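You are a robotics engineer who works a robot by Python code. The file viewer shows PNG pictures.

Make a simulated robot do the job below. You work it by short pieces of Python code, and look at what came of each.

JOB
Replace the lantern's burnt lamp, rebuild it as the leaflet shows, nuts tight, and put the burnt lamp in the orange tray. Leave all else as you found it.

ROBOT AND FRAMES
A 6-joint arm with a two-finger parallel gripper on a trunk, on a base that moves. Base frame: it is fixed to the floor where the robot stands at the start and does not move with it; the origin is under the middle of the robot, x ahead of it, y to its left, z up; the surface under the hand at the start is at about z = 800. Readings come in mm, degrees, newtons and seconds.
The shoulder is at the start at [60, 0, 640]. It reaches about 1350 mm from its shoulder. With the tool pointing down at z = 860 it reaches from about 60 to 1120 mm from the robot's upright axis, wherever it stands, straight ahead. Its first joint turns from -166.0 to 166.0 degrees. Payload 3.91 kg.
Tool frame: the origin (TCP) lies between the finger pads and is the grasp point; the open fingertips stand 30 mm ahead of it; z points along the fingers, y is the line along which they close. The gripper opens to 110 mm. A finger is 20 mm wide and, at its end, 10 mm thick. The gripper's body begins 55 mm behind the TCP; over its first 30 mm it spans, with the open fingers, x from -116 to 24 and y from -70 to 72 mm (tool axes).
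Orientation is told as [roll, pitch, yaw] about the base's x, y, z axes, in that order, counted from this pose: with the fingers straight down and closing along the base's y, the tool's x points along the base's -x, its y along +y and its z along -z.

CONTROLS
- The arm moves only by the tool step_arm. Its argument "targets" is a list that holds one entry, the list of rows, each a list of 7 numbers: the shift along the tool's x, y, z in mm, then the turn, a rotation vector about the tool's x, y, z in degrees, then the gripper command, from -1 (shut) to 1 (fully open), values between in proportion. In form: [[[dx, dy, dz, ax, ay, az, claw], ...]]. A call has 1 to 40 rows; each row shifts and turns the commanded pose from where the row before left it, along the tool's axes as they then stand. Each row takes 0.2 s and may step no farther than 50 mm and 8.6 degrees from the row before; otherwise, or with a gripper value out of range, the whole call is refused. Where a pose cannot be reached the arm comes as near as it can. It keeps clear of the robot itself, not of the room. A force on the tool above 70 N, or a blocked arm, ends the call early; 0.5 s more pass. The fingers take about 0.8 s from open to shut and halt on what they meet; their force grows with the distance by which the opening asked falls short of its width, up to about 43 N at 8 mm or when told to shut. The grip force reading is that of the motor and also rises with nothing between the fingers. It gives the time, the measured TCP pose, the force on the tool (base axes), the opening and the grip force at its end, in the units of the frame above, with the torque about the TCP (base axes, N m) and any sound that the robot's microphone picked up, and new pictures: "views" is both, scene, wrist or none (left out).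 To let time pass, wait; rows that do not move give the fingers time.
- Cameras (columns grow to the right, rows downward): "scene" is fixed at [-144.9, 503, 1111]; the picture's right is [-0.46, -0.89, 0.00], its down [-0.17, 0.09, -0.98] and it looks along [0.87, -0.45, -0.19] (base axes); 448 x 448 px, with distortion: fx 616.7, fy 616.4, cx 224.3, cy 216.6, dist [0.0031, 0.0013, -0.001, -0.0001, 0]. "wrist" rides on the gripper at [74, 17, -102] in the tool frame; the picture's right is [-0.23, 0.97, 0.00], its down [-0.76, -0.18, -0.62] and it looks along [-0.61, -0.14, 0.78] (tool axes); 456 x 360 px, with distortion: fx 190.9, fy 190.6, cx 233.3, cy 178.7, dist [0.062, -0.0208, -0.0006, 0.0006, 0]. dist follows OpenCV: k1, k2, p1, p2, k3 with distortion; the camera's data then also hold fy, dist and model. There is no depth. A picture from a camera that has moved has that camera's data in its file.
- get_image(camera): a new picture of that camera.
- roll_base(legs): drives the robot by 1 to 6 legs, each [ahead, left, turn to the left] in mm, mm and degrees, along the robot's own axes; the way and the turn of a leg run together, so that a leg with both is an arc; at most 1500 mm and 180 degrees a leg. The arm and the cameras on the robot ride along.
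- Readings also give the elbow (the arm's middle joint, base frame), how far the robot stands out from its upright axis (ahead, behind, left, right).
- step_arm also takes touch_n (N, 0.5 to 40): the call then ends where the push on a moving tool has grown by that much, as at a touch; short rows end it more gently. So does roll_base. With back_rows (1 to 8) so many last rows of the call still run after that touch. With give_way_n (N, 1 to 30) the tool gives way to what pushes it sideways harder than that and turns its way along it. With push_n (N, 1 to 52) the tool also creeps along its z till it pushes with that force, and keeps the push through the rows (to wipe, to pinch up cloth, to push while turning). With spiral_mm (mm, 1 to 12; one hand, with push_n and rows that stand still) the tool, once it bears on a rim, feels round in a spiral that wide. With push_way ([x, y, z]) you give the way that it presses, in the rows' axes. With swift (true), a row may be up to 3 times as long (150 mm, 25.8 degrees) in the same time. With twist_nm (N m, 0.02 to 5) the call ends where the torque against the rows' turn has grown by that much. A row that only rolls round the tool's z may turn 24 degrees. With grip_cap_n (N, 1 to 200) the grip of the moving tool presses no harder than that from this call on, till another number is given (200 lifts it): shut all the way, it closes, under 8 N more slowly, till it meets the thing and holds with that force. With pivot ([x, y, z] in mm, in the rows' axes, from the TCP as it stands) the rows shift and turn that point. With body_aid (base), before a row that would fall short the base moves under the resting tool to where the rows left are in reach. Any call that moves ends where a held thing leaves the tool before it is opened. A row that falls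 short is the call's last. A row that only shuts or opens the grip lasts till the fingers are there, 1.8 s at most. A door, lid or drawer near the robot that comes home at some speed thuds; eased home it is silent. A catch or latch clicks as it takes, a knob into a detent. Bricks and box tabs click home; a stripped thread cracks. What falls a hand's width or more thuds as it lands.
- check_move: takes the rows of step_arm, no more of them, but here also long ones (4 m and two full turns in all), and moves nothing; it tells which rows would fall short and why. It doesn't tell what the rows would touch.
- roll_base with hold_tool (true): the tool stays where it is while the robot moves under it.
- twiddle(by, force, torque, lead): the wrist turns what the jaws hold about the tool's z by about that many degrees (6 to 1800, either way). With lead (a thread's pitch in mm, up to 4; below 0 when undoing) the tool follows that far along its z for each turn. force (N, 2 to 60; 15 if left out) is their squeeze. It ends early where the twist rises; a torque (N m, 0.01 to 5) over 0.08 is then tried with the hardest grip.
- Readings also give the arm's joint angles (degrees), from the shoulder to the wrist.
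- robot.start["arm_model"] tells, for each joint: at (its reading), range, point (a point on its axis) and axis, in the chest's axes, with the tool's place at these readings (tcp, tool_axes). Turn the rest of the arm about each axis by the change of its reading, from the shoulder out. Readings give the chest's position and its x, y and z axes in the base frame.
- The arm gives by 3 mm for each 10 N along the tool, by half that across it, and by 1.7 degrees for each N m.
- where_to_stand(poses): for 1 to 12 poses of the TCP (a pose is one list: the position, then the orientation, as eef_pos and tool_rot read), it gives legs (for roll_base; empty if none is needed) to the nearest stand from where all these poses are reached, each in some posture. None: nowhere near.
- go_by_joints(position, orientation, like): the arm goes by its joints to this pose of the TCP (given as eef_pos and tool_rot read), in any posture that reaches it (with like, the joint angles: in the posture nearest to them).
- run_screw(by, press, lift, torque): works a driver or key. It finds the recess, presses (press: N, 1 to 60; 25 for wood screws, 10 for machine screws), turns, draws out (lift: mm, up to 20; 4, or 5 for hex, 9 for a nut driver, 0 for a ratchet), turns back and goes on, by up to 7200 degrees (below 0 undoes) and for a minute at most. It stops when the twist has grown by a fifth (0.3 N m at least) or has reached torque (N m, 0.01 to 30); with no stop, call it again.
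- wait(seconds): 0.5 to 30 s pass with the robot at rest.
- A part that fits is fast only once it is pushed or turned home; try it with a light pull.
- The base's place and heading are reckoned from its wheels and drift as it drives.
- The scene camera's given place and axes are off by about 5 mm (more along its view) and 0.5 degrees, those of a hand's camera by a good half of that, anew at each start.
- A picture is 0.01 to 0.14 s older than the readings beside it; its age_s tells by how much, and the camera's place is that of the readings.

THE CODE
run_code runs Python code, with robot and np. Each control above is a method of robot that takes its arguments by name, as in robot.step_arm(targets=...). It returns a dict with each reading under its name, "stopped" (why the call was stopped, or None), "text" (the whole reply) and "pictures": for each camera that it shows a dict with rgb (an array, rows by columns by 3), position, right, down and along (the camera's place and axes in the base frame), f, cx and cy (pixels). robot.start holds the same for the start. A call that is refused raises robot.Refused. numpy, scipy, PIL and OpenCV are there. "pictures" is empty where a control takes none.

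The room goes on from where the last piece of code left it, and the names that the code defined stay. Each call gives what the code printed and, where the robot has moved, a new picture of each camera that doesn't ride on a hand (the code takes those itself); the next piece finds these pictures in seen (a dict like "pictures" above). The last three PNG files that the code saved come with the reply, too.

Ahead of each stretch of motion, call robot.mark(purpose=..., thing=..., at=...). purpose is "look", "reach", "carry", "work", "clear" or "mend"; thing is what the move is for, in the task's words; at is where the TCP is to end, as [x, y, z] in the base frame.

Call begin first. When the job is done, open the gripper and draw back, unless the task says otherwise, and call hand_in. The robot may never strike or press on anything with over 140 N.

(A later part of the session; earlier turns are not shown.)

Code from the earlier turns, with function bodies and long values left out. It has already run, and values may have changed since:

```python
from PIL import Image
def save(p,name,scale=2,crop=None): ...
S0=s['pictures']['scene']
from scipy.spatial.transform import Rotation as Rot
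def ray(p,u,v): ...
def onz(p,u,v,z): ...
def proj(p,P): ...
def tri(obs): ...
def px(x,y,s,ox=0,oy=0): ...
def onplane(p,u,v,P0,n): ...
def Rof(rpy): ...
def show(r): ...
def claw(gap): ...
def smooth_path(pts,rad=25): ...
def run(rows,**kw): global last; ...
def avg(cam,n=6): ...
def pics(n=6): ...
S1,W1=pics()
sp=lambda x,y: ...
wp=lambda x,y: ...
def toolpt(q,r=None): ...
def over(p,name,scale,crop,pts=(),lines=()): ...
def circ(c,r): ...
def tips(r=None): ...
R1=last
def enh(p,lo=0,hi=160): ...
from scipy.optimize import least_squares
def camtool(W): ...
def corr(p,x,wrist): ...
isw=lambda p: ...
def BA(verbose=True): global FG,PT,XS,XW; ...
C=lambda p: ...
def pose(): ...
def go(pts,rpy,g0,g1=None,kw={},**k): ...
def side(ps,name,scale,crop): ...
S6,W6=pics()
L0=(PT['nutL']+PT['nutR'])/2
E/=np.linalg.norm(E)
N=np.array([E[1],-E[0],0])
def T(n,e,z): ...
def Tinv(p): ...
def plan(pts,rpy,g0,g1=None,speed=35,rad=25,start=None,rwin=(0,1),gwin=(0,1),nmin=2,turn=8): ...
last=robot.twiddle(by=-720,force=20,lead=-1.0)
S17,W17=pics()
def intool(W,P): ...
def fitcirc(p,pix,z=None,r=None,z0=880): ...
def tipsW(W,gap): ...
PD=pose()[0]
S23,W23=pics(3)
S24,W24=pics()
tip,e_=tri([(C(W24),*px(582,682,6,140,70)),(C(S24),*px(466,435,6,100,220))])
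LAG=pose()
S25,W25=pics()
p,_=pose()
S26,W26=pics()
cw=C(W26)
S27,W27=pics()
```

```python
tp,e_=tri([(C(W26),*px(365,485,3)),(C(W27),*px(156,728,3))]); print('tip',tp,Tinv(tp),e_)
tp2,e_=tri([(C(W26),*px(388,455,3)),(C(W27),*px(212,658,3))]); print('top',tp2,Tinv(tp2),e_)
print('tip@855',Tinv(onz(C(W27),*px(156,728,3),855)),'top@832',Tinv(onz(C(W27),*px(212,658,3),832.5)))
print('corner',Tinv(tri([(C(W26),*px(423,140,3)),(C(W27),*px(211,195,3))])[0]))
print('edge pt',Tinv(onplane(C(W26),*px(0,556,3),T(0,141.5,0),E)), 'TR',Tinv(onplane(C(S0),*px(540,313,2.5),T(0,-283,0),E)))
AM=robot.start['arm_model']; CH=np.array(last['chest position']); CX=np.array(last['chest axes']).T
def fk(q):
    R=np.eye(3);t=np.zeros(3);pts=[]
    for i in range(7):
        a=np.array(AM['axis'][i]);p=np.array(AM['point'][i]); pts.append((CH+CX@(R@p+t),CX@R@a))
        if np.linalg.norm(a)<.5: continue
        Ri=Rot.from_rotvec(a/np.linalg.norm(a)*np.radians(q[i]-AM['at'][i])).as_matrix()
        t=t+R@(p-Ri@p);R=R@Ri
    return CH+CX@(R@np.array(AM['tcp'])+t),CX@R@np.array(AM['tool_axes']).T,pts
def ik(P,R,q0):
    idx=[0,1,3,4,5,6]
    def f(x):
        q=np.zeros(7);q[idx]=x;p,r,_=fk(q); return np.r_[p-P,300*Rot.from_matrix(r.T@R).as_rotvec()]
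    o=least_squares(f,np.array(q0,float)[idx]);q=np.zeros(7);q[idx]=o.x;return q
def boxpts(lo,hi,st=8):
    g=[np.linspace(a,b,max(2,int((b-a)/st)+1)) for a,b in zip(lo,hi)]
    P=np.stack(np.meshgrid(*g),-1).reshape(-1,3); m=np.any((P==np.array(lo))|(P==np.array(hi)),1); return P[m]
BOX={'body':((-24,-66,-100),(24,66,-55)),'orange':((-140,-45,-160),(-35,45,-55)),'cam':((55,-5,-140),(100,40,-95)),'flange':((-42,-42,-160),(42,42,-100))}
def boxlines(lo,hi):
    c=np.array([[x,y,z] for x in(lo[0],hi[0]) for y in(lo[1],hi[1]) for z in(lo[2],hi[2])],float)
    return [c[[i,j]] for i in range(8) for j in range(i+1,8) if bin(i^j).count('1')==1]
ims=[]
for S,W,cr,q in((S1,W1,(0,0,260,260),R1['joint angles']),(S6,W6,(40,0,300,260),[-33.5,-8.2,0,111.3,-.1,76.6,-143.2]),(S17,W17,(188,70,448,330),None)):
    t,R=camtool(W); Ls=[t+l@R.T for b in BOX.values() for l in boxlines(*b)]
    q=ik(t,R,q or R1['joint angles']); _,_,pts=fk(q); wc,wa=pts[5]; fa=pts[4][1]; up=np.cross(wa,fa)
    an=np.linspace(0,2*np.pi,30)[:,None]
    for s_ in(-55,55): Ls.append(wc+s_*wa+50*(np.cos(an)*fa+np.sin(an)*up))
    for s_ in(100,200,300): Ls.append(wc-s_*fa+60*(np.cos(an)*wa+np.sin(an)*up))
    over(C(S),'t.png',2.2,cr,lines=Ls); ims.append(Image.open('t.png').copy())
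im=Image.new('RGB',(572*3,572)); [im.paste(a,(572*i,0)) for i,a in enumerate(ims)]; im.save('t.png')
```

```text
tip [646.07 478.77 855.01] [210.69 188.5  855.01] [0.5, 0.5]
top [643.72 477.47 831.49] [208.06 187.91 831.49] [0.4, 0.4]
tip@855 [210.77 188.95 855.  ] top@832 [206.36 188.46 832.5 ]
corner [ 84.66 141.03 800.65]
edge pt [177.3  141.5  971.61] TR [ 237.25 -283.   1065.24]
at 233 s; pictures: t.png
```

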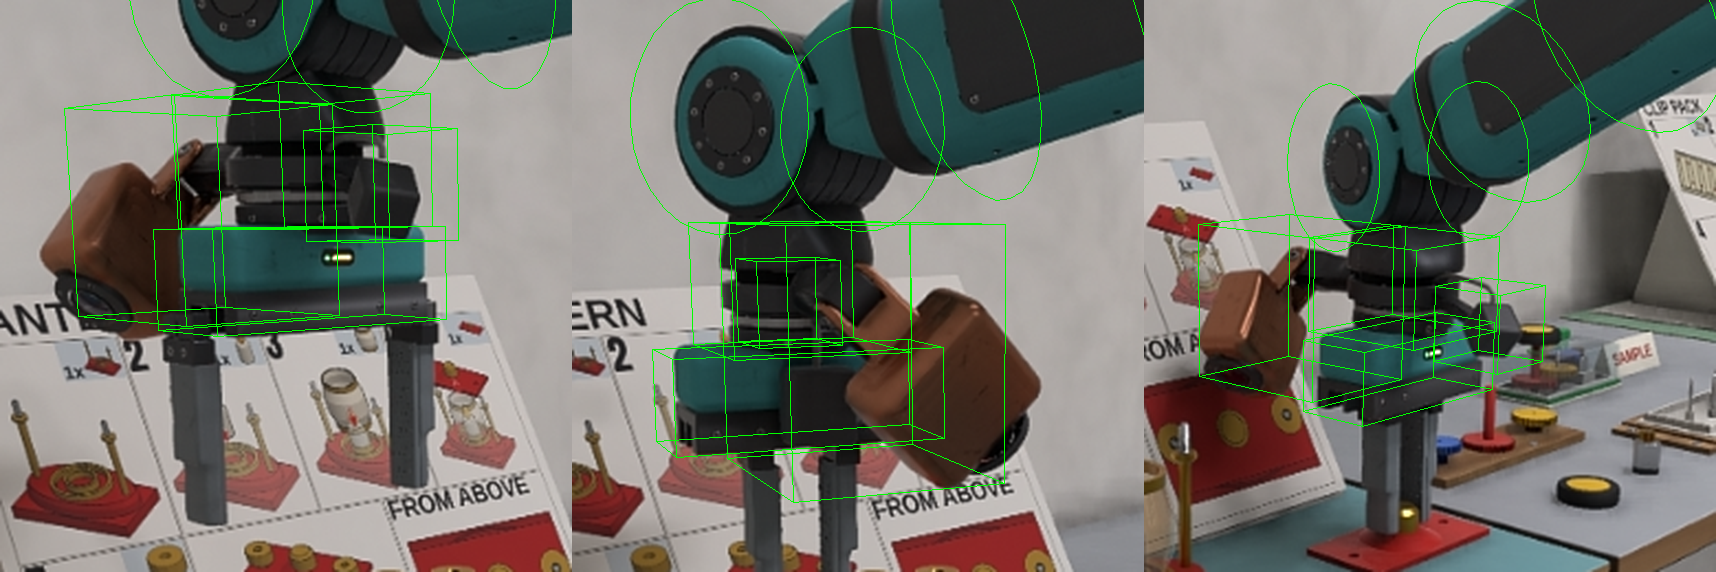

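```python
BOX={'body':((-24,-66,-100),(24,66,-55)),'orange':((-138,-35,-150),(-35,72,-55)),'cam':((55,-5,-140),(98,40,-95)),'flange':((-38,-38,-160),(38,38,-100)),'fing':((-10,-33,-55),(10,33,30))}
BP={k:boxpts(*b) for k,b in BOX.items()}
def cloud(P,R,q0):
    q=ik(P,R,q0);_,_,pts=fk(q);wc,wa=pts[5];fa=pts[4][1];up=np.cross(wa,fa);an=np.linspace(0,2*np.pi,30)[:,None]
    D={k:P+v@R.T for k,v in BP.items()}
    D['wrist']=np.concatenate([wc+s_*wa+47*(np.cos(an)*fa+np.sin(an)*up) for s_ in np.linspace(-50,50,11)])
    D['fore']=np.concatenate([wc-s_*fa+60*(np.cos(an)*wa+np.sin(an)*up) for s_ in np.linspace(50,450,41)])
    return D,q
def toT(X): d=X-L0; return np.stack([d@N,d@E,X[:,2]],1)
def dleaf(X):
    t=toT(X);a=np.array([152.5,265.]);Ln=np.linalg.norm(a);a/=Ln
    s=(t[:,0]-84)*a[0]+(t[:,2]-800)*a[1];h=(t[:,0]-84)*a[1]-(t[:,2]-800)*a[0]
    return np.sqrt(h**2+np.maximum(0,np.maximum(-s,s-Ln))**2+np.maximum(0,t[:,1]-142)**2)
def dbox(X,lo,hi): t=toT(X); return np.linalg.norm(np.maximum(0,np.maximum(np.array(lo)-t,t-np.array(hi))),axis=1)
OB={'leaf':dleaf,'tray':lambda X:dbox(X,(-5,193,800),(107,326,831)),'burnt':lambda X:dbox(X,(40,250,800),(66,276,860)),'table':lambda X:X[:,2]-800,
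    'postL':lambda X:dbox(X,(-4,41,800),(4,49,917)),'postR':lambda X:dbox(X,(-4,-51,800),(4,-43,917)),'wall':lambda X:365-toT(X)[:,0],'glass':lambda X:dbox(X,(-45,-153,800),(15,-93,868))}
def clear(P,R,q0,skip=()):
    D,q=cloud(P,R,q0); o=sorted((round(float(f(X).min()),1),k,n) for k,X in D.items() for n,f in OB.items() if (k,n) not in skip); return o,q
NL=T(209.5,188.5,800.5)
def lamp_tcp(base,rpy): return np.array(base)+[0,0,24]-Rof(rpy)[:,2]*21
q0=last['joint angles']
for yaw in (92,107,122,137):
    for pit in (15,20,25,30):
        o,q=clear(lamp_tcp(NL,(0,pit,yaw)),Rof((0,pit,yaw)),q0,[('fing','table')]); print(yaw,pit,o[:3],q.round())
for yaw in (150,165,180,190):
    for pit in (20,25,30):
        o,q=clear(lamp_tcp((498.2,237,832.5),(0,pit,yaw)),Rof((0,pit,yaw)),[-30,-8,0,111,0,90,-140]); print(yaw,pit,o[:3],q.round())
```

```text
92 15 [(0.7, 'cam', 'leaf'), (34.3, 'fore', 'leaf'), (36.3, 'wrist', 'leaf')] [-43.  21.   0.  88. -11.  81. -47.]
92 20 [(2.0, 'cam', 'leaf'), (46.2, 'fore', 'leaf'), (48.7, 'orange', 'table')] [-44.  23.   0.  86. -15.  85. -45.]
92 25 [(11.9, 'cam', 'leaf'), (35.1, 'orange', 'table'), (57.6, 'fore', 'leaf')] [-44.  24.   0.  85. -18.  89. -44.]
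92 30 [(21.3, 'orange', 'table'), (24.3, 'cam', 'leaf'), (60.7, 'wrist', 'wall')] [-45.  25.   0.  84. -21.  92. -43.]
107 15 [(0.2, 'cam', 'leaf'), (39.2, 'wrist', 'leaf'), (40.8, 'flange', 'leaf')] [-43.  20.   0.  89. -14.  78. -60.]
107 20 [(1.0, 'cam', 'leaf'), (36.9, 'orange', 'tray'), (48.7, 'orange', 'table')] [-44.  21.   0.  89. -18.  80. -58.]
107 25 [(7.1, 'cam', 'leaf'), (31.5, 'orange', 'tray'), (35.1, 'orange', 'table')] [-46.  22.   0.  88. -22.  83. -56.]
107 30 [(19.7, 'cam', 'leaf'), (21.3, 'orange', 'table'), (29.4, 'orange', 'tray')] [-47.  23.   0.  87. -26.  86. -55.]
122 15 [(0.1, 'cam', 'leaf'), (25.6, 'body', 'leaf'), (31.2, 'orange', 'tray')] [-43.  19.   0.  91. -15.  74. -74.]
122 20 [(0.7, 'cam', 'leaf'), (17.7, 'orange', 'tray'), (32.2, 'body', 'leaf')] [-45.  19.   0.  91. -20.  75. -71.]
122 25 [(0.7, 'cam', 'leaf'), (4.1, 'orange', 'tray'), (35.1, 'orange', 'table')] [-46.  20.   0.  91. -25.  77. -68.]
122 30 [(0.0, 'orange', 'tray'), (11.2, 'cam', 'leaf'), (21.3, 'orange', 'table')] [-47.  20.   0.  91. -29.  79. -66.]
137 15 [(0.1, 'cam', 'leaf'), (8.9, 'orange', 'burnt'), (12.5, 'body', 'leaf')] [-44.  17.   0.  93. -16.  69. -88.]
137 20 [(0.1, 'cam', 'leaf'), (7.2, 'orange', 'burnt'), (17.0, 'body', 'leaf')] [-45.  17.   0.  94. -21.  69. -84.]
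137 25 [(0.4, 'cam', 'leaf'), (4.1, 'orange', 'tray'), (7.2, 'orange', 'burnt')] [-46.  17.   0.  94. -27.  70. -81.]
137 30 [(0.0, 'orange', 'tray'), (5.0, 'cam', 'leaf'), (7.2, 'orange', 'burnt')] [-48.  18.   0.  95. -32.  71. -78.]
150 20 [(0.0, 'fing', 'postL'), (5.8, 'body', 'postL'), (14.7, 'fing', 'postR')] [ -36.  -11.    0.  123.  -21.   61. -105.]
150 25 [(0.0, 'fing', 'postL'), (5.1, 'body', 'postL'), (14.4, 'fing', 'postR')] [ -38.  -11.    0.  124.  -27.   60. -100.]
150 30 [(0.0, 'fing', 'postL'), (5.3, 'body', 'postL'), (14.1, 'fing', 'postR')] [-40. -11.   0. 125. -33.  60. -94.]
165 20 [(1.2, 'fing', 'postL'), (7.3, 'fing', 'postR'), (8.9, 'body', 'postL')] [ -35.  -12.    0.  124.  -18.   56. -121.]
165 25 [(1.3, 'fing', 'postL'), (7.0, 'fing', 'postR'), (8.7, 'body', 'postL')] [ -37.  -13.    0.  126.  -24.   54. -116.]
165 30 [(1.0, 'fing', 'postL'), (6.8, 'fing', 'postR'), (9.4, 'body', 'postL')] [ -39.  -14.    0.  127.  -31.   52. -110.]
180 20 [(6.4, 'fing', 'postR'), (6.5, 'fing', 'postL'), (13.5, 'body', 'postL')] [ -33.  -14.    0.  125.  -13.   52. -140.]
180 25 [(6.3, 'fing', 'postR'), (6.5, 'fing', 'postL'), (13.6, 'body', 'postL')] [ -34.  -15.    0.  127.  -18.   48. -136.]
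180 30 [(6.2, 'fing', 'postR'), (6.5, 'fing', 'postL'), (14.7, 'body', 'postL')] [ -36.  -16.    0.  129.  -24.   45. -130.]
190 20 [(8.0, 'fing', 'postR'), (8.7, 'fing', 'postL'), (16.1, 'body', 'postL')] [ -31.  -14.    0.  126.   -9.   50. -154.]
190 25 [(8.0, 'fing', 'postR'), (8.7, 'fing', 'postL'), (17.0, 'body', 'postL')] [ -32.  -16.    0.  128.  -13.   45. -150.]
190 30 [(7.9, 'fing', 'postR'), (8.7, 'fing', 'postL'), (18.8, 'body', 'postL')] [ -33.  -17.    0.  130.  -17.   41. -146.]
at 233 s; pictures: none, as the robot has not moved
```

```python
def chk(skip=()):
    q=last['joint angles'];best={}
    for P,R in plan.poses:
        o,q=clear(P,R,q,skip)
        for d,k,n in o[:5]: best[(k,n)]=min(best.get((k,n),1e9),d)
    o=sorted((d,k) for k,d in best.items()); print(o[:5],q.round()); return o[0][0]
GR=(0,28,97); PG=lamp_tcp(NL,GR); PRE=PG-Rof(GR)[:,2]*45
p,r_=pose()
rows=plan([(p[0],p[1],940),PG-Rof(GR)[:,2]*110,PRE],GR,claw(40),start=(p,r_),rad=[35,40],rwin=(.2,.8),speed=28)
d=chk([('fing','burnt'),('fing','tray'),('fing','table')]); t=robot.check_move(targets=[rows])['text']; print(t)
if d>15 and 'every row' in t:
    robot.mark(purpose='clear',thing='burnt lamp',at=list(map(float,p)))
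    run([[0,0,0,0,0,0,claw(40)]])
    robot.mark(purpose='reach',thing='new lamp',at=list(map(float,PG)))
    run(rows); print(pose(),PRE)
    S28,W28=pics(); save(enh(W28),'w.png',3)
```

```text
[(35.3, ('cam', 'leaf')), (48.6, ('body', 'burnt')), (51.0, ('orange', 'burnt')), (66.5, ('orange', 'table')), (66.6, ('wrist', 'wall'))] [-47.  24.   0.  80. -21.  94. -48.]
every row is in reach
t 233.4 pos [472.0, 502.4, 848.5] rot [-0.4, 0.0, 70.1] F [0.1, -0.7, 0.2] T [-0.02, -0.01, -0.03] gap 40.0 gf 0.0 stop None
t 237.1 pos [640.8, 505.9, 882.0] rot [-0.1, 27.6, 97.2] F [1.2, -0.4, 0.0] T [-0.01, 0.03, 0.02] gap 40.0 gf 0.0 stop None
(array([641.48, 507.23, 883.42]), array([-0.1 , 27.62, 97.2 ])) [641.16 509.19 882.77]
at 237 s; pictures: scene, w.png
```

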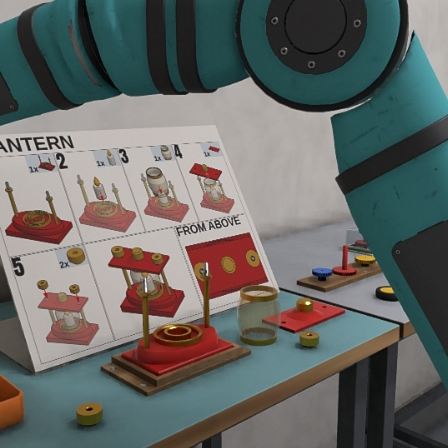

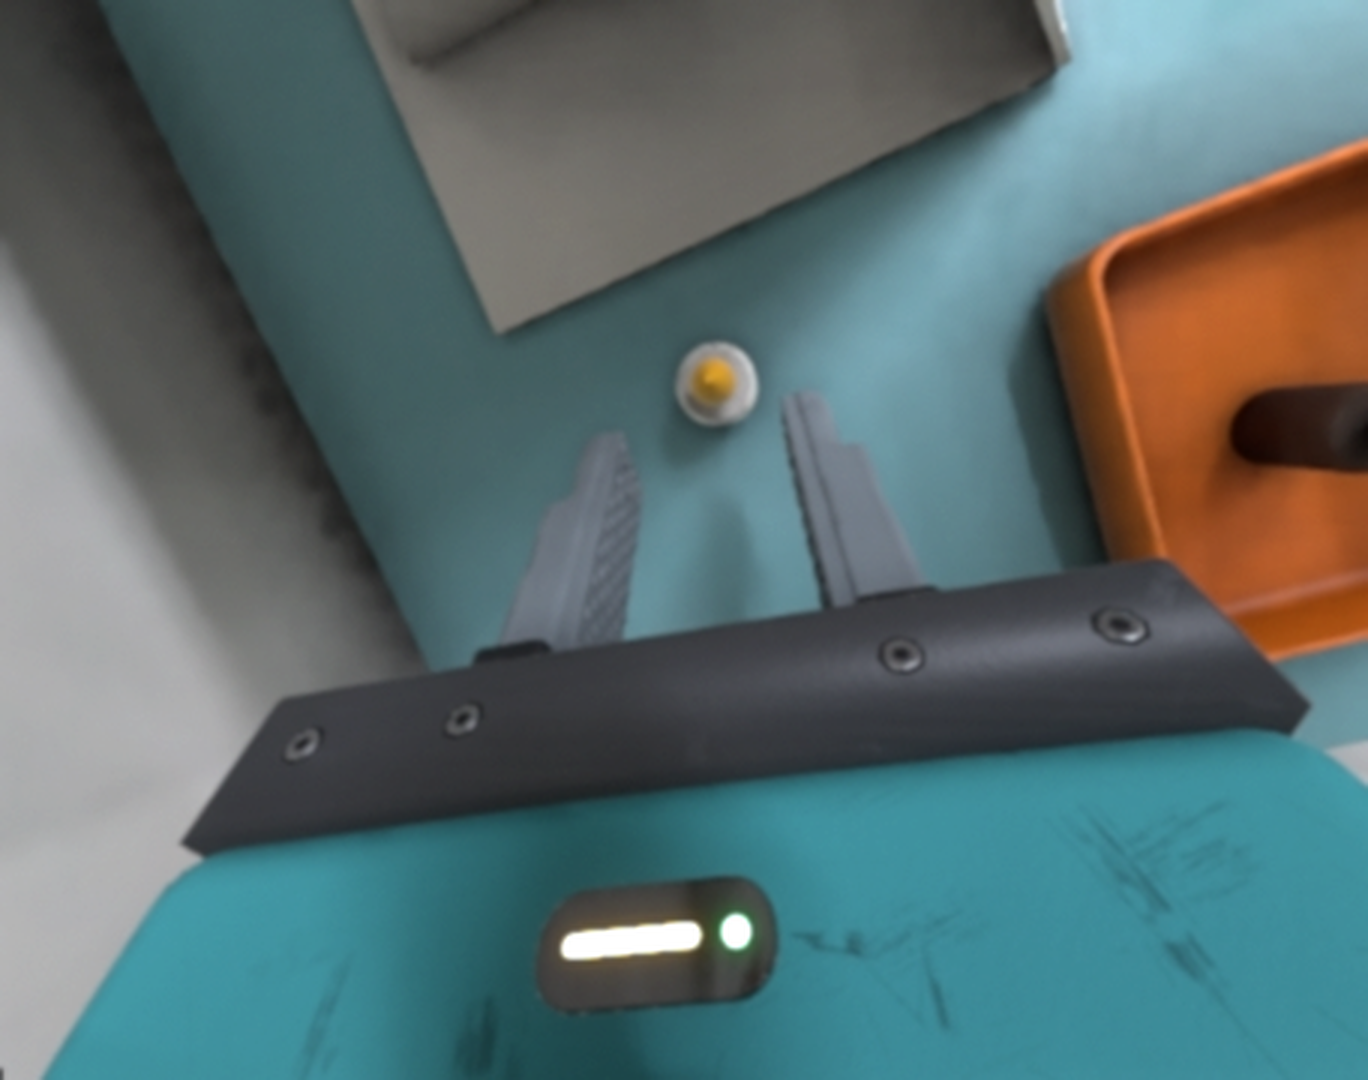

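```python
c=onz(C(W28),*px(717,383.5,3),832.5); print(c,Tinv(c))
t,R=camtool(W28); p,r_=pose()
NL2=np.array([c[0],c[1],800.5])+np.r_[(p-t)[:2],0]
PG=lamp_tcp(NL2,GR); print(PG)
go([PG],GR,claw(40),claw(34),speed=14)
print(pose()); S29,W29=pics()
t,R=camtool(W29); g=t+R[:,2]*21
over(enh(C(W29)),'w.png',6,(140,70,330,230),lines=[circ(g+[0,0,8],12)]+tipsW(W29,last['finger_gap']))
```

```text
[641.45 475.51 832.5 ] [205.33 186.68 832.5 ]
[640.17 485.67 843.04]
t 238.7 pos [638.9, 486.1, 843.1] rot [0.1, 27.8, 96.8] F [0.5, -0.3, -0.1] T [-0.01, -0.02, 0.0] gap 33.9 gf 0.0 stop None
(array([640.02, 487.43, 844.09]), array([ 0.06, 27.77, 96.74]))
at 239 s; pictures: scene, w.png
```

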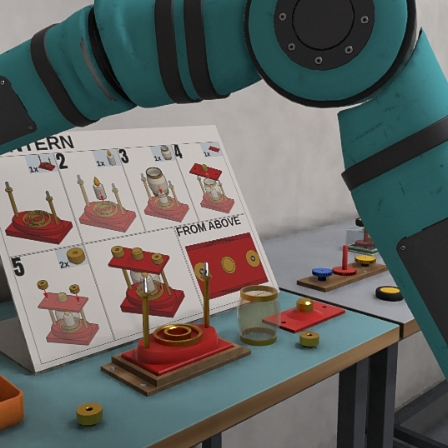

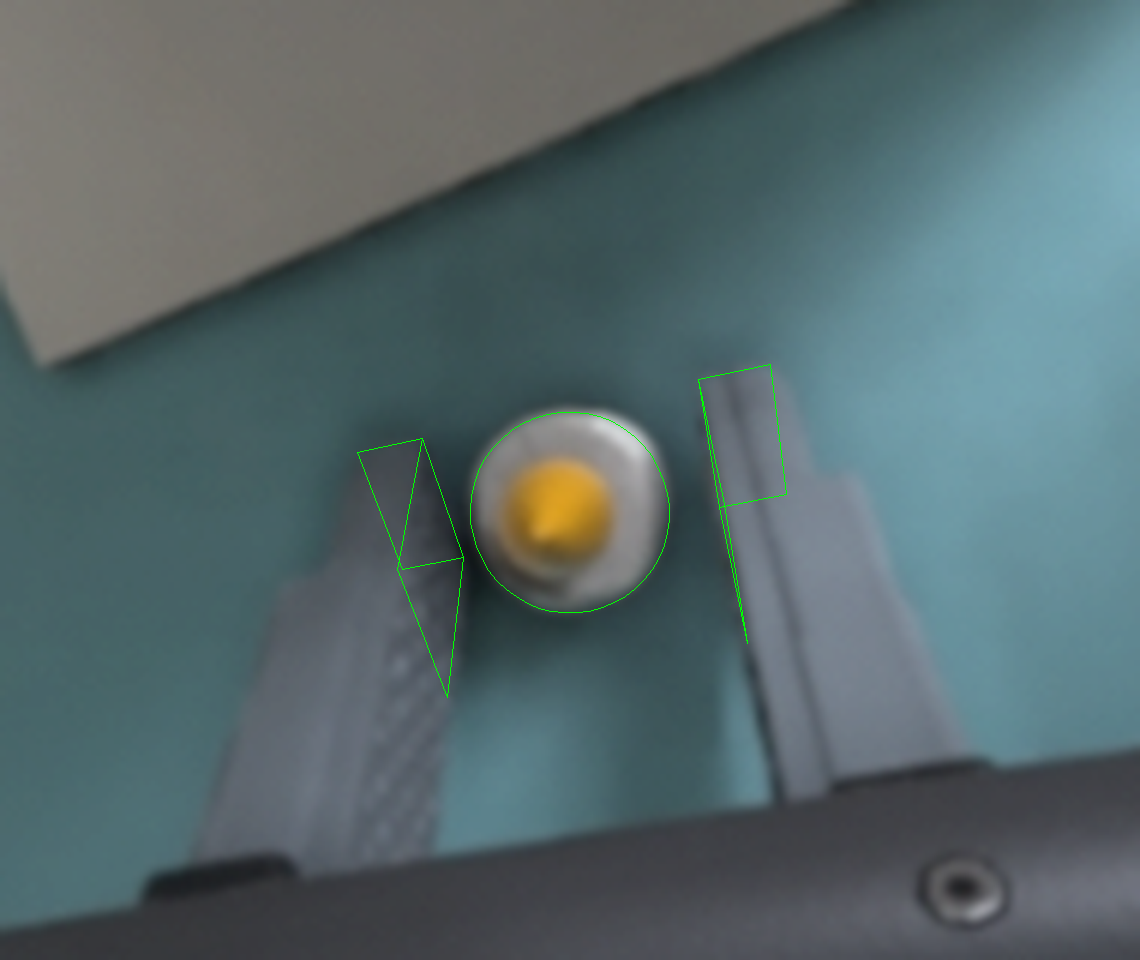

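```python
run([[0,0,0,0,0,0,-1]],grip_cap_n=20)
NLG=pose(); print(NLG); S30,W30=pics()
side([enh(W29,0,140),enh(W30,0,140)],'w.png',12,(205,125,265,185))
L1=np.array([498.3,237.0,0])
over(C(S30),'s.png',14,(140,310,215,355),lines=[circ(L1+[0,0,840.5],16),circ(L1+[0,0,838.5],29)])
```

```text
t 240.0 pos [638.7, 485.9, 843.0] rot [0.0, 28.1, 96.8] F [-0.5, 0.3, 0.4] T [-0.02, -0.04, 0.02] gap 22.7 gf 17.4 stop None
(array([639.71, 487.29, 843.89]), array([-0.06, 28.14, 96.74]))
at 240 s; pictures: scene, w.png, s.png
```

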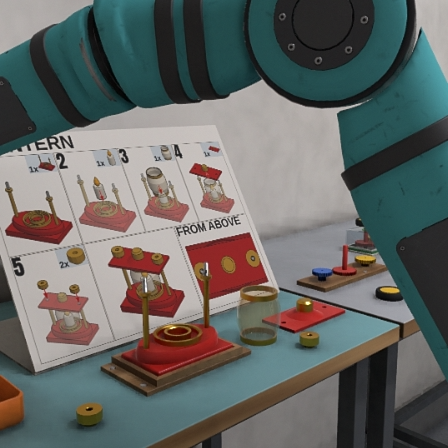

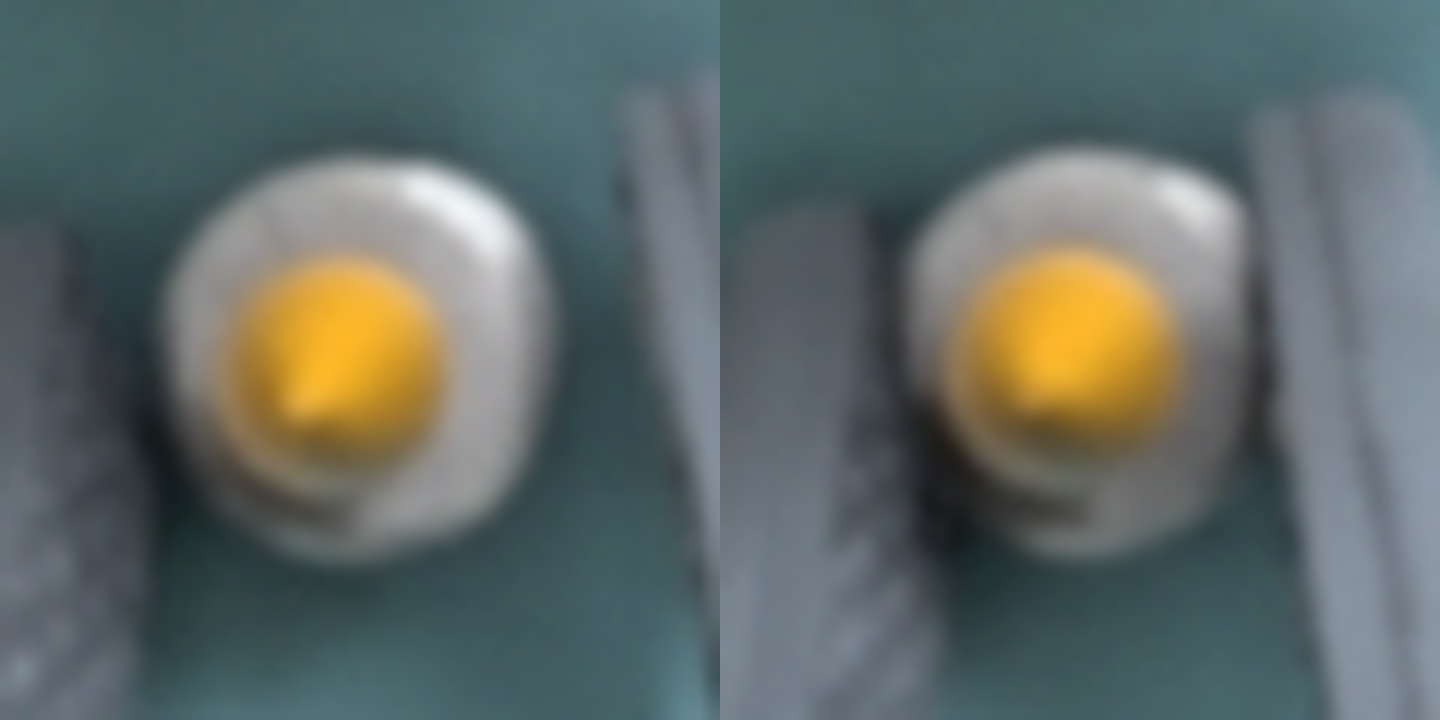

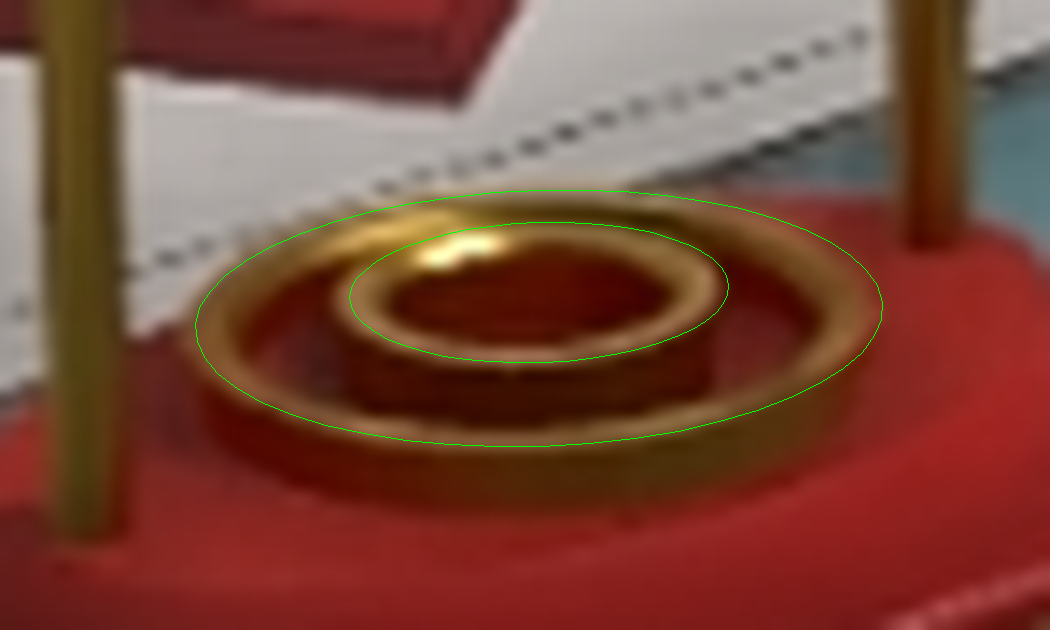

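```python
IR=(0,28,190); SK=np.array([498.3,237.3,832.5]); PI=lamp_tcp(SK,IR)
p,r_=pose()
rows=plan([p+[0,0,15],p+[0,0,15]-Rof(GR)[:,2]*110,T(60,200,995),(PI[0],PI[1],990),PI+[0,0,15]],IR,-1,start=(p,r_),rad=[10,50,70,30],rwin=(.2,.8),speed=28)
BP['fing']=boxpts((-10,-27,-55),(10,27,30)); BP['lamp']=boxpts((-23,-12,20),(5,12,48))
d=chk([('fing','table'),('lamp','table')]); t=robot.check_move(targets=[rows])['text']; print(len(rows),t)
if d>10 and 'every row' in t:
    robot.mark(purpose='carry',thing='new lamp',at=list(map(float,PI)))
    run(rows); print(pose(),PI)
    S31,W31=pics(); save(enh(W31),'w.png',6,(140,70,330,230)); save(S31,'s.png',6,(100,220,280,400))
```

```text
[(14.2, ('fing', 'postR')), (14.4, ('fing', 'postL')), (17.3, ('cam', 'leaf')), (21.2, ('lamp', 'postL')), (29.2, ('lamp', 'postR'))] [ -33.  -17.    0.  128.  -15.   44. -149.]
27 every row is in reach
t 246.2 pos [488.4, 231.5, 887.9] rot [-0.2, 27.9, -170.1] F [-0.9, -0.1, -1.0] T [-0.02, 0.03, 0.01] gap 22.7 gf 16.6 stop None
(array([489.03, 231.85, 889.11]), array([  -0.2 ,   27.85, -170.07])) [488.59 235.59 875.04]
at 246 s; pictures: scene, w.png, s.png
```

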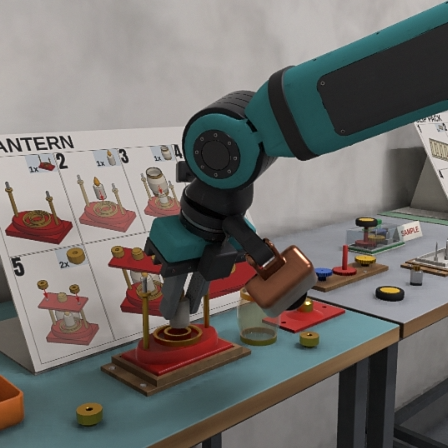

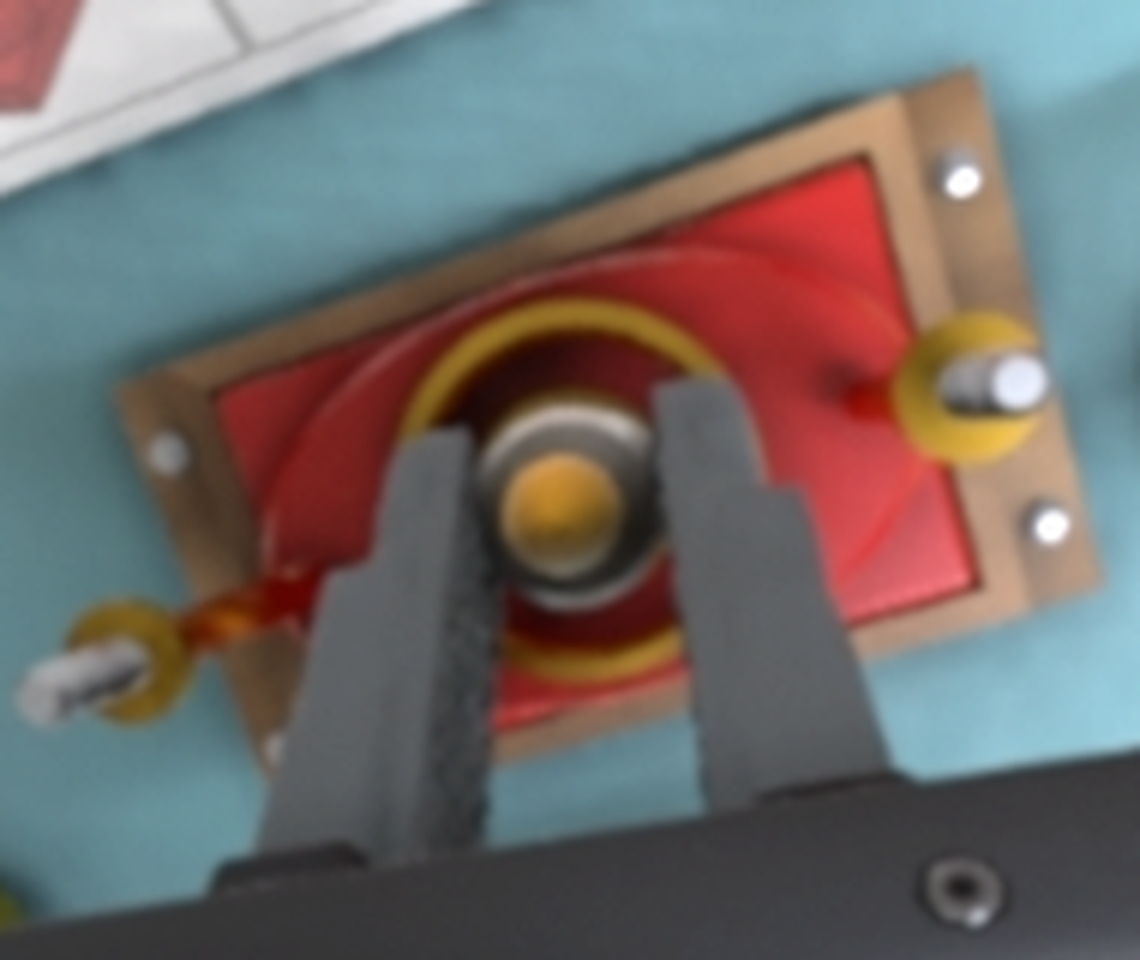

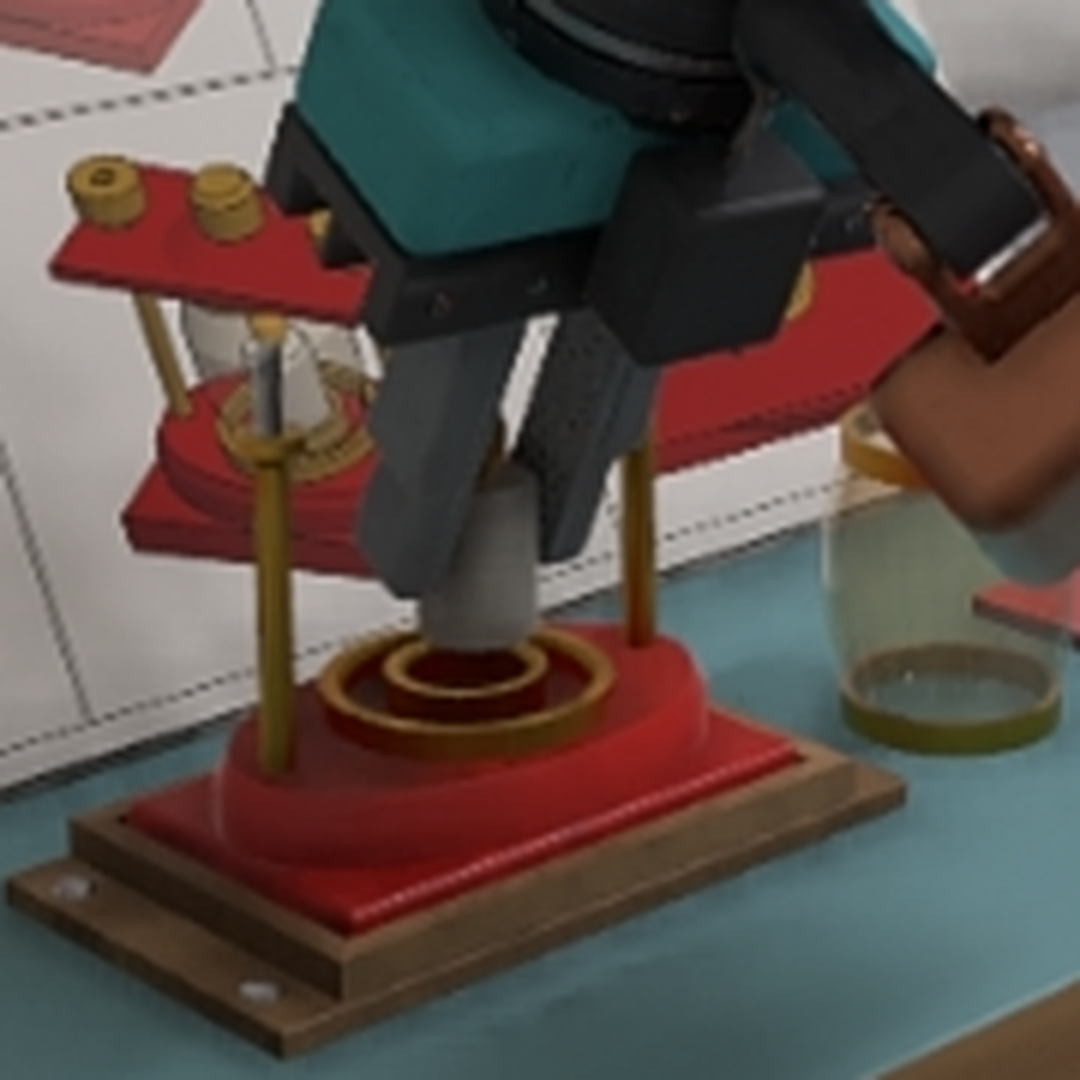

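```python
from scipy.ndimage import map_coordinates
from scipy.optimize import minimize
def samp(p,ch,P): uv=proj(p,P); return map_coordinates(ch,[uv[:,1],uv[:,0]],order=1)
def gold(p): a=p['rgb'].astype(float); return np.clip(a[...,1]-a[...,2],0,None)
def ringfit(p,c0,r,z,ch=None):
    ch=gold(p) if ch is None else ch
    a=np.linspace(0,2*np.pi,240,endpoint=False);U=np.stack([np.cos(a),np.sin(a),0*a],1)
    f=lambda x:-samp(p,ch,np.array([x[0],x[1],z])+x[2]*U).mean()
    best=min(([c0[0]+i,c0[1]+j,r] for i in np.arange(-4,4.1,1) for j in np.arange(-4,4.1,1)),key=f)
    o=minimize(f,best,method='Nelder-Mead',options=dict(initial_simplex=np.array(best)+np.r_[np.zeros((1,3)),np.eye(3)*.5])); return o.x
cw=C(W31); t,R=camtool(W31)
rg=ringfit(cw,SK,27.4,838.5); print('ring',rg)
zt=832.5+(t[2]-camtool(W30)[0][2]); print(zt)
lt=onz(C(W30),*px(1085-720,352,12,205,125),832.5); lq=intool(W30,lt); print('lamp top in tool',lq)
lt2=t+R@lq; print('lamp',lt2,onz(cw,*px(570,507,6,140,70),zt))
sL=onz(cw,*px(45,697,6,140,70),915.5); sR=onz(cw,*px(1016,379,6,140,70),915.5); print(sL,sR,(sL+sR)/2,np.linalg.norm(sL-sR),np.degrees(np.arctan2(*(sL-sR)[[1,0]]))-90)
d=np.r_[rg[:2]-lt2[:2],0]; print('shift',d,'scene right comp',d@S31['right'])
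over(enh(cw),'w.png',8,(170,100,300,200),lines=[circ([rg[0],rg[1],838.5],rg[2]),circ(lt2,11.7)])
over(C(S31),'s.png',14,(140,290,215,355),lines=[circ(lt2-[0,0,32],11.7),circ([rg[0],rg[1],840.5],16)])
```

```text
ring [498.5  235.35  27.02]
878.034232586712
lamp top in tool [ 4.17  0.52 15.03]
lamp [499.67 231.88 877.96] [499.53 232.15 878.03]
[485.02 278.73 915.5 ] [511.68 191.37 915.5 ] [498.35 235.05 915.5 ] 91.33706149890858 16.971622670920695
shift [-1.17  3.47  0.  ] scene right comp -2.5512322081573533
at 246 s; pictures: w.png, s.png
```

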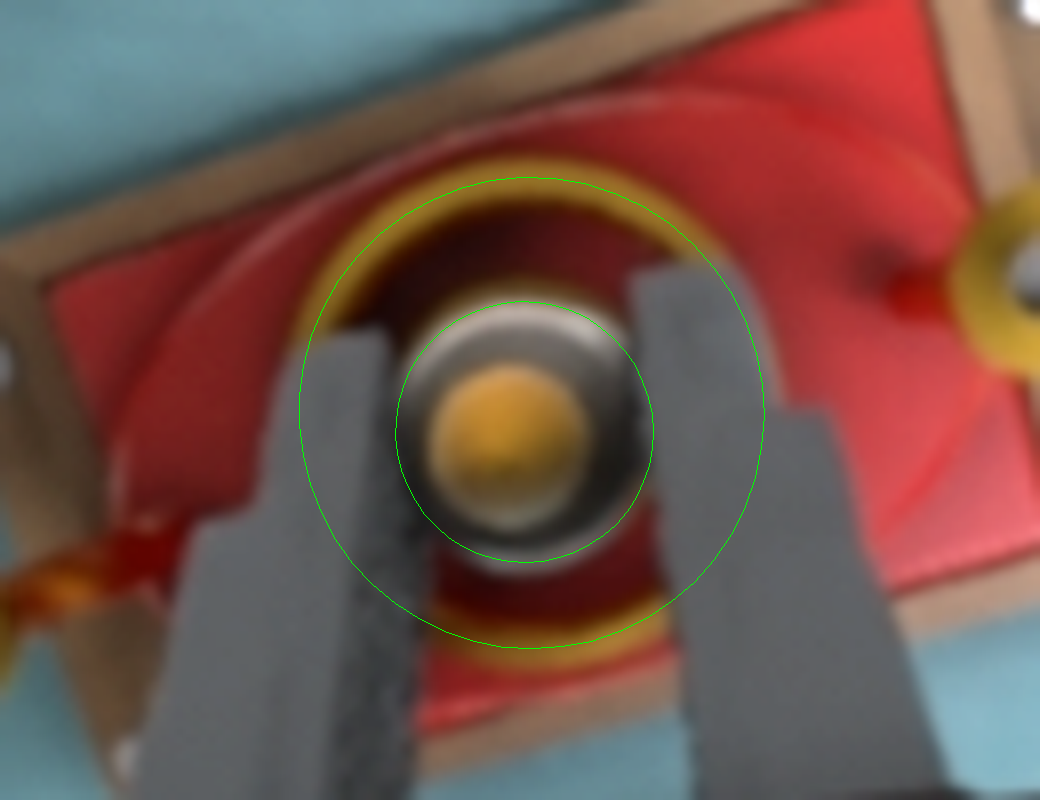

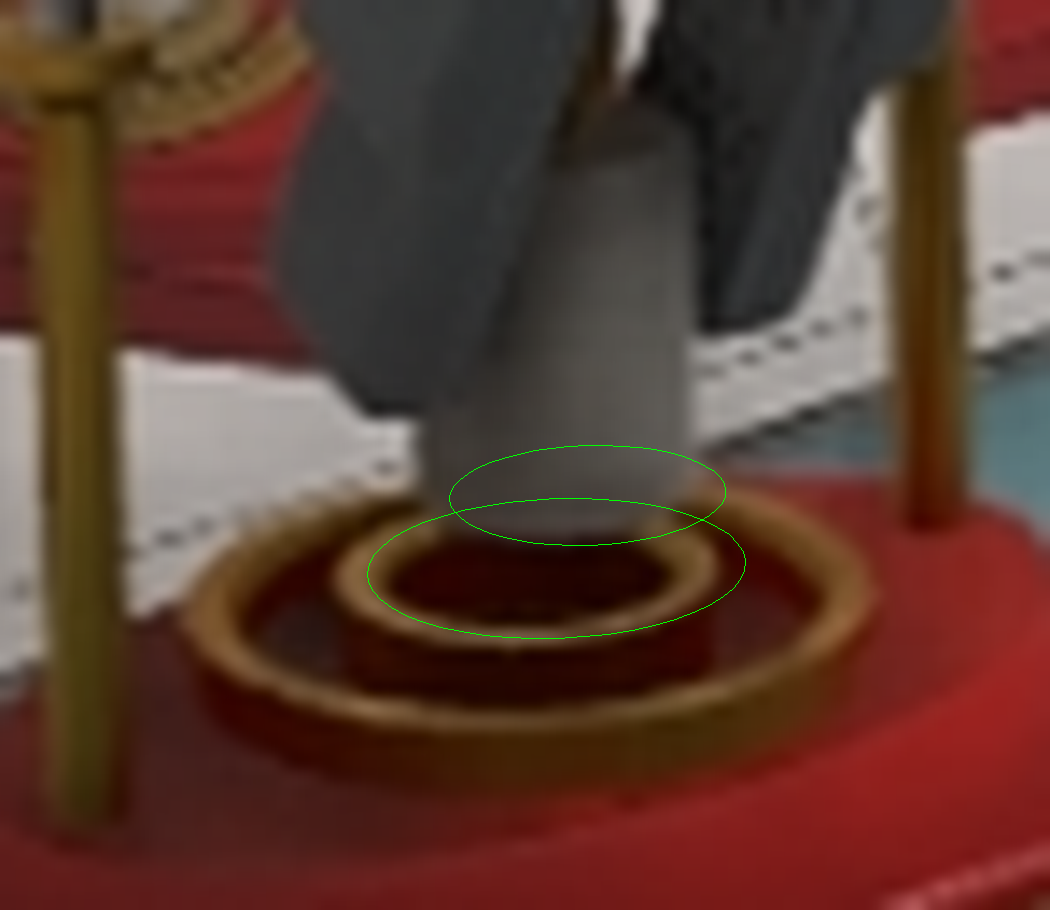

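```python
def rel(ds,g,**kw):
    R=Rof(pose()[1]); return run([[*map(float,R.T@np.array(d,float)),0,0,0,g] for d in ds],**kw)
rel([(-.5,1.7,-1),(-.5,1.6,-1.5)]+[(0,0,-1.5)]*2+[(0,0,-2)]*6,-1,touch_n=4)
print(pose(),PI); S32,W32=pics()
save(enh(W32),'w.png',6,(140,70,330,230)); save(S32,'s.png',12,(135,280,225,360))
```

```text
t 248.9 pos [486.9, 236.1, 873.7] rot [0.2, 27.8, -170.0] F [-0.6, -2.7, 1.4] T [-0.08, -0.02, -0.04] gap 22.7 gf 16.2 stop stopped in row 10: the force on the tool changed by as much as was asked; the commanded pose now lies on the row's line, as far along as the tool got
(array([486.98, 237.14, 874.63]), array([   0.11,   27.78, -170.01])) [488.59 235.59 875.04]
at 249 s; pictures: scene, w.png, s.png
```

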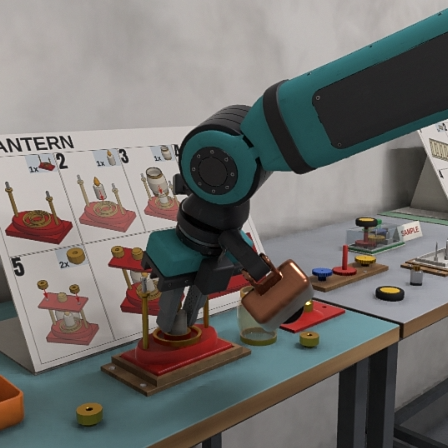

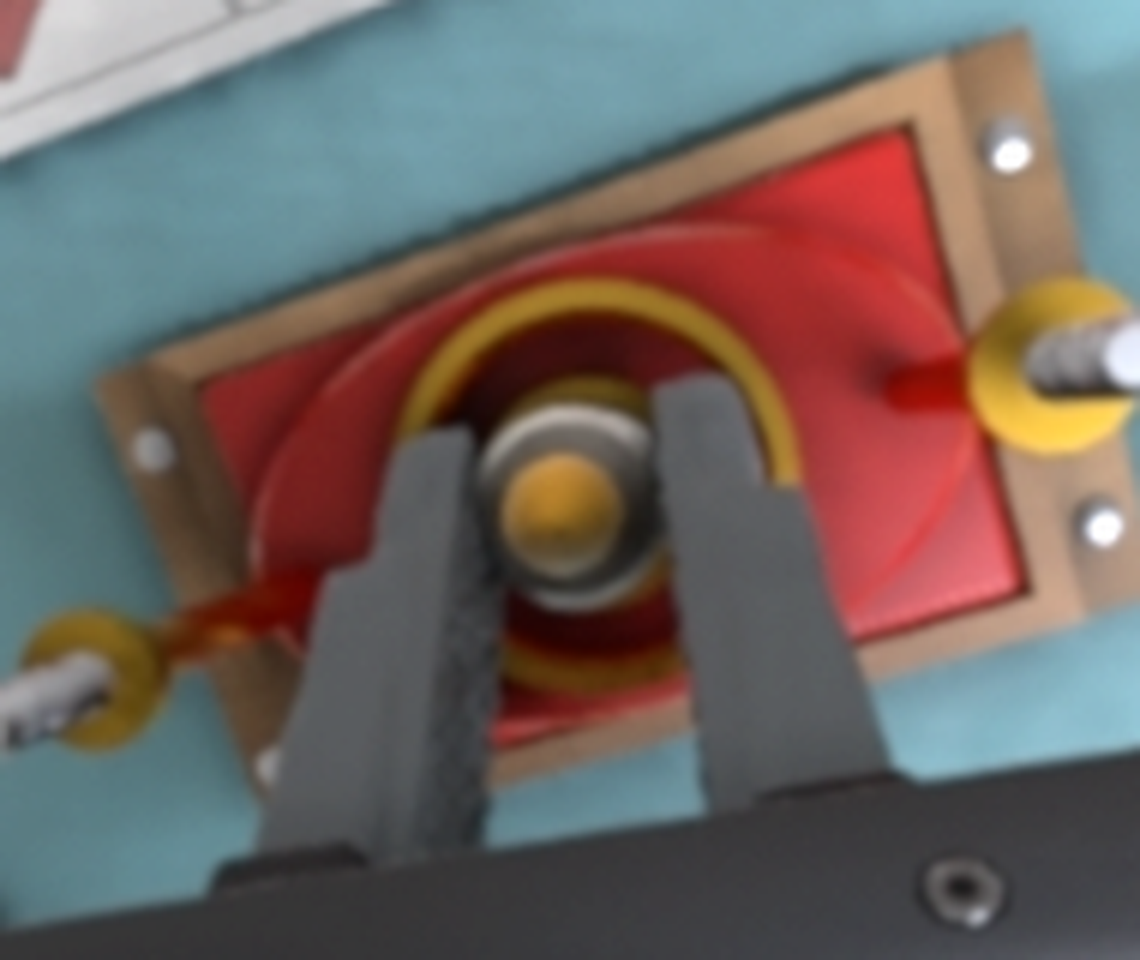

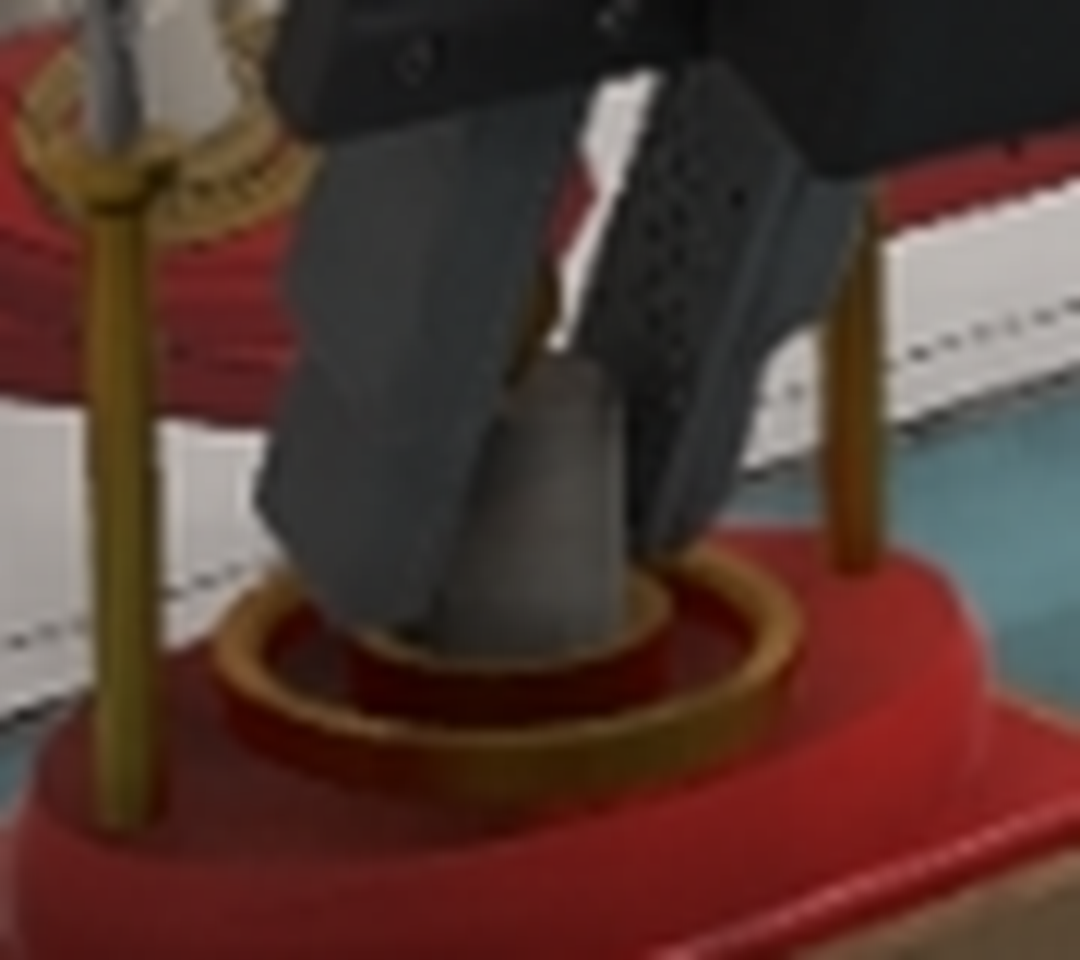

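```python
def plan(pts,rpy,g0,g1=None,speed=35,rad=25,start=None,rwin=(0,1),gwin=(0,1),nmin=2,turn=8):
    p0=np.array(start[0],float); a0=np.array(start[1],float); a1=np.array(rpy,float)
    if a0[2]<-150: a0[2]+=360
    path,s=smooth_path([p0]+list(pts),rad)
    if g1 is None: g1=g0
    n=int(max(nmin,np.ceil(s[-1]*1.3/speed),np.ceil(np.linalg.norm(a1-a0)*1.3/turn/(rwin[1]-rwin[0]))))
    t=np.arange(1,n+1)/n
    a=.22; f=np.where(t<a,t*t/(2*a),np.where(t>1-a,(1-a)-(1-t)**2/(2*a),t-a/2))/(1-a)
    rows=[];P=p0;R=Rof(a0);plan.poses=[]
    for k in f:
        Q=np.array([np.interp(k*s[-1],s,path[:,i]) for i in range(3)])
        kr=np.clip((k-rwin[0])/(rwin[1]-rwin[0]),0,1);kg=np.clip((k-gwin[0])/(gwin[1]-gwin[0]),0,1)
        Rn=Rof(a0+(a1-a0)*kr)
        rows.append([*map(float,R.T@(Q-P)),*map(float,np.degrees(Rot.from_matrix(R.T@Rn).as_rotvec())),float(g0+(g1-g0)*kg)])
        P,R=Q,Rn;plan.poses.append((Q,Rn))
    return rows
del BP['lamp']; BP['fing']=boxpts((-10,-31,-55),(10,31,30))
p,r_=pose()
rows=plan([(p[0],p[1]-1,985),(PD[0],PD[1]+.5,985),(PD[0],PD[1]+.5,852)],(0,0,-33),claw(32),claw(74),start=(p,r_),rad=[30,55],rwin=(.2,.8),gwin=(.3,.7),speed=28,turn=20)
d=chk([('fing','glass'),('fing','table')]); t=robot.check_move(targets=[rows])['text']; print(len(rows),t)
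if d>7 and 'every row' in t:
    robot.mark(purpose='clear',thing='new lamp',at=list(map(float,p)))
    rel([(0,-.7,0)],claw(32))
    robot.mark(purpose='reach',thing='glass of the lantern',at=list(map(float,PD)))
    run(rows,swift=True); print(pose(),PD)
    S33,W33=pics(); side([W23,W33],'w.png',4,(140,70,330,230)); save(S33,'s.png',5,(100,220,360,400))
```

```text
[(8.6, ('fing', 'postL')), (11.5, ('fing', 'postR')), (15.1, ('orange', 'leaf')), (18.2, ('body', 'postR')), (19.8, ('body', 'postL'))] [-14.  -9.   0. 123.   0.  67.  47.]
25 every row is in reach
t 249.8 pos [487.3, 236.5, 873.4] rot [0.1, 27.7, -169.9] F [0.2, 0.3, 0.1] T [-0.01, 0.02, 0.0] gap 31.7 gf 0.0 stop None
t 255.1 pos [519.0, 112.1, 851.5] rot [0.2, 0.0, -32.8] F [0.4, 0.0, 0.7] T [0.0, 0.04, 0.01] gap 74.7 gf 0.0 stop None
(array([518.53, 113.65, 852.37]), array([  0.21,  -0.  , -32.82])) [516.86 114.78 851.5 ]
at 255 s; pictures: scene, w.png, s.png
```

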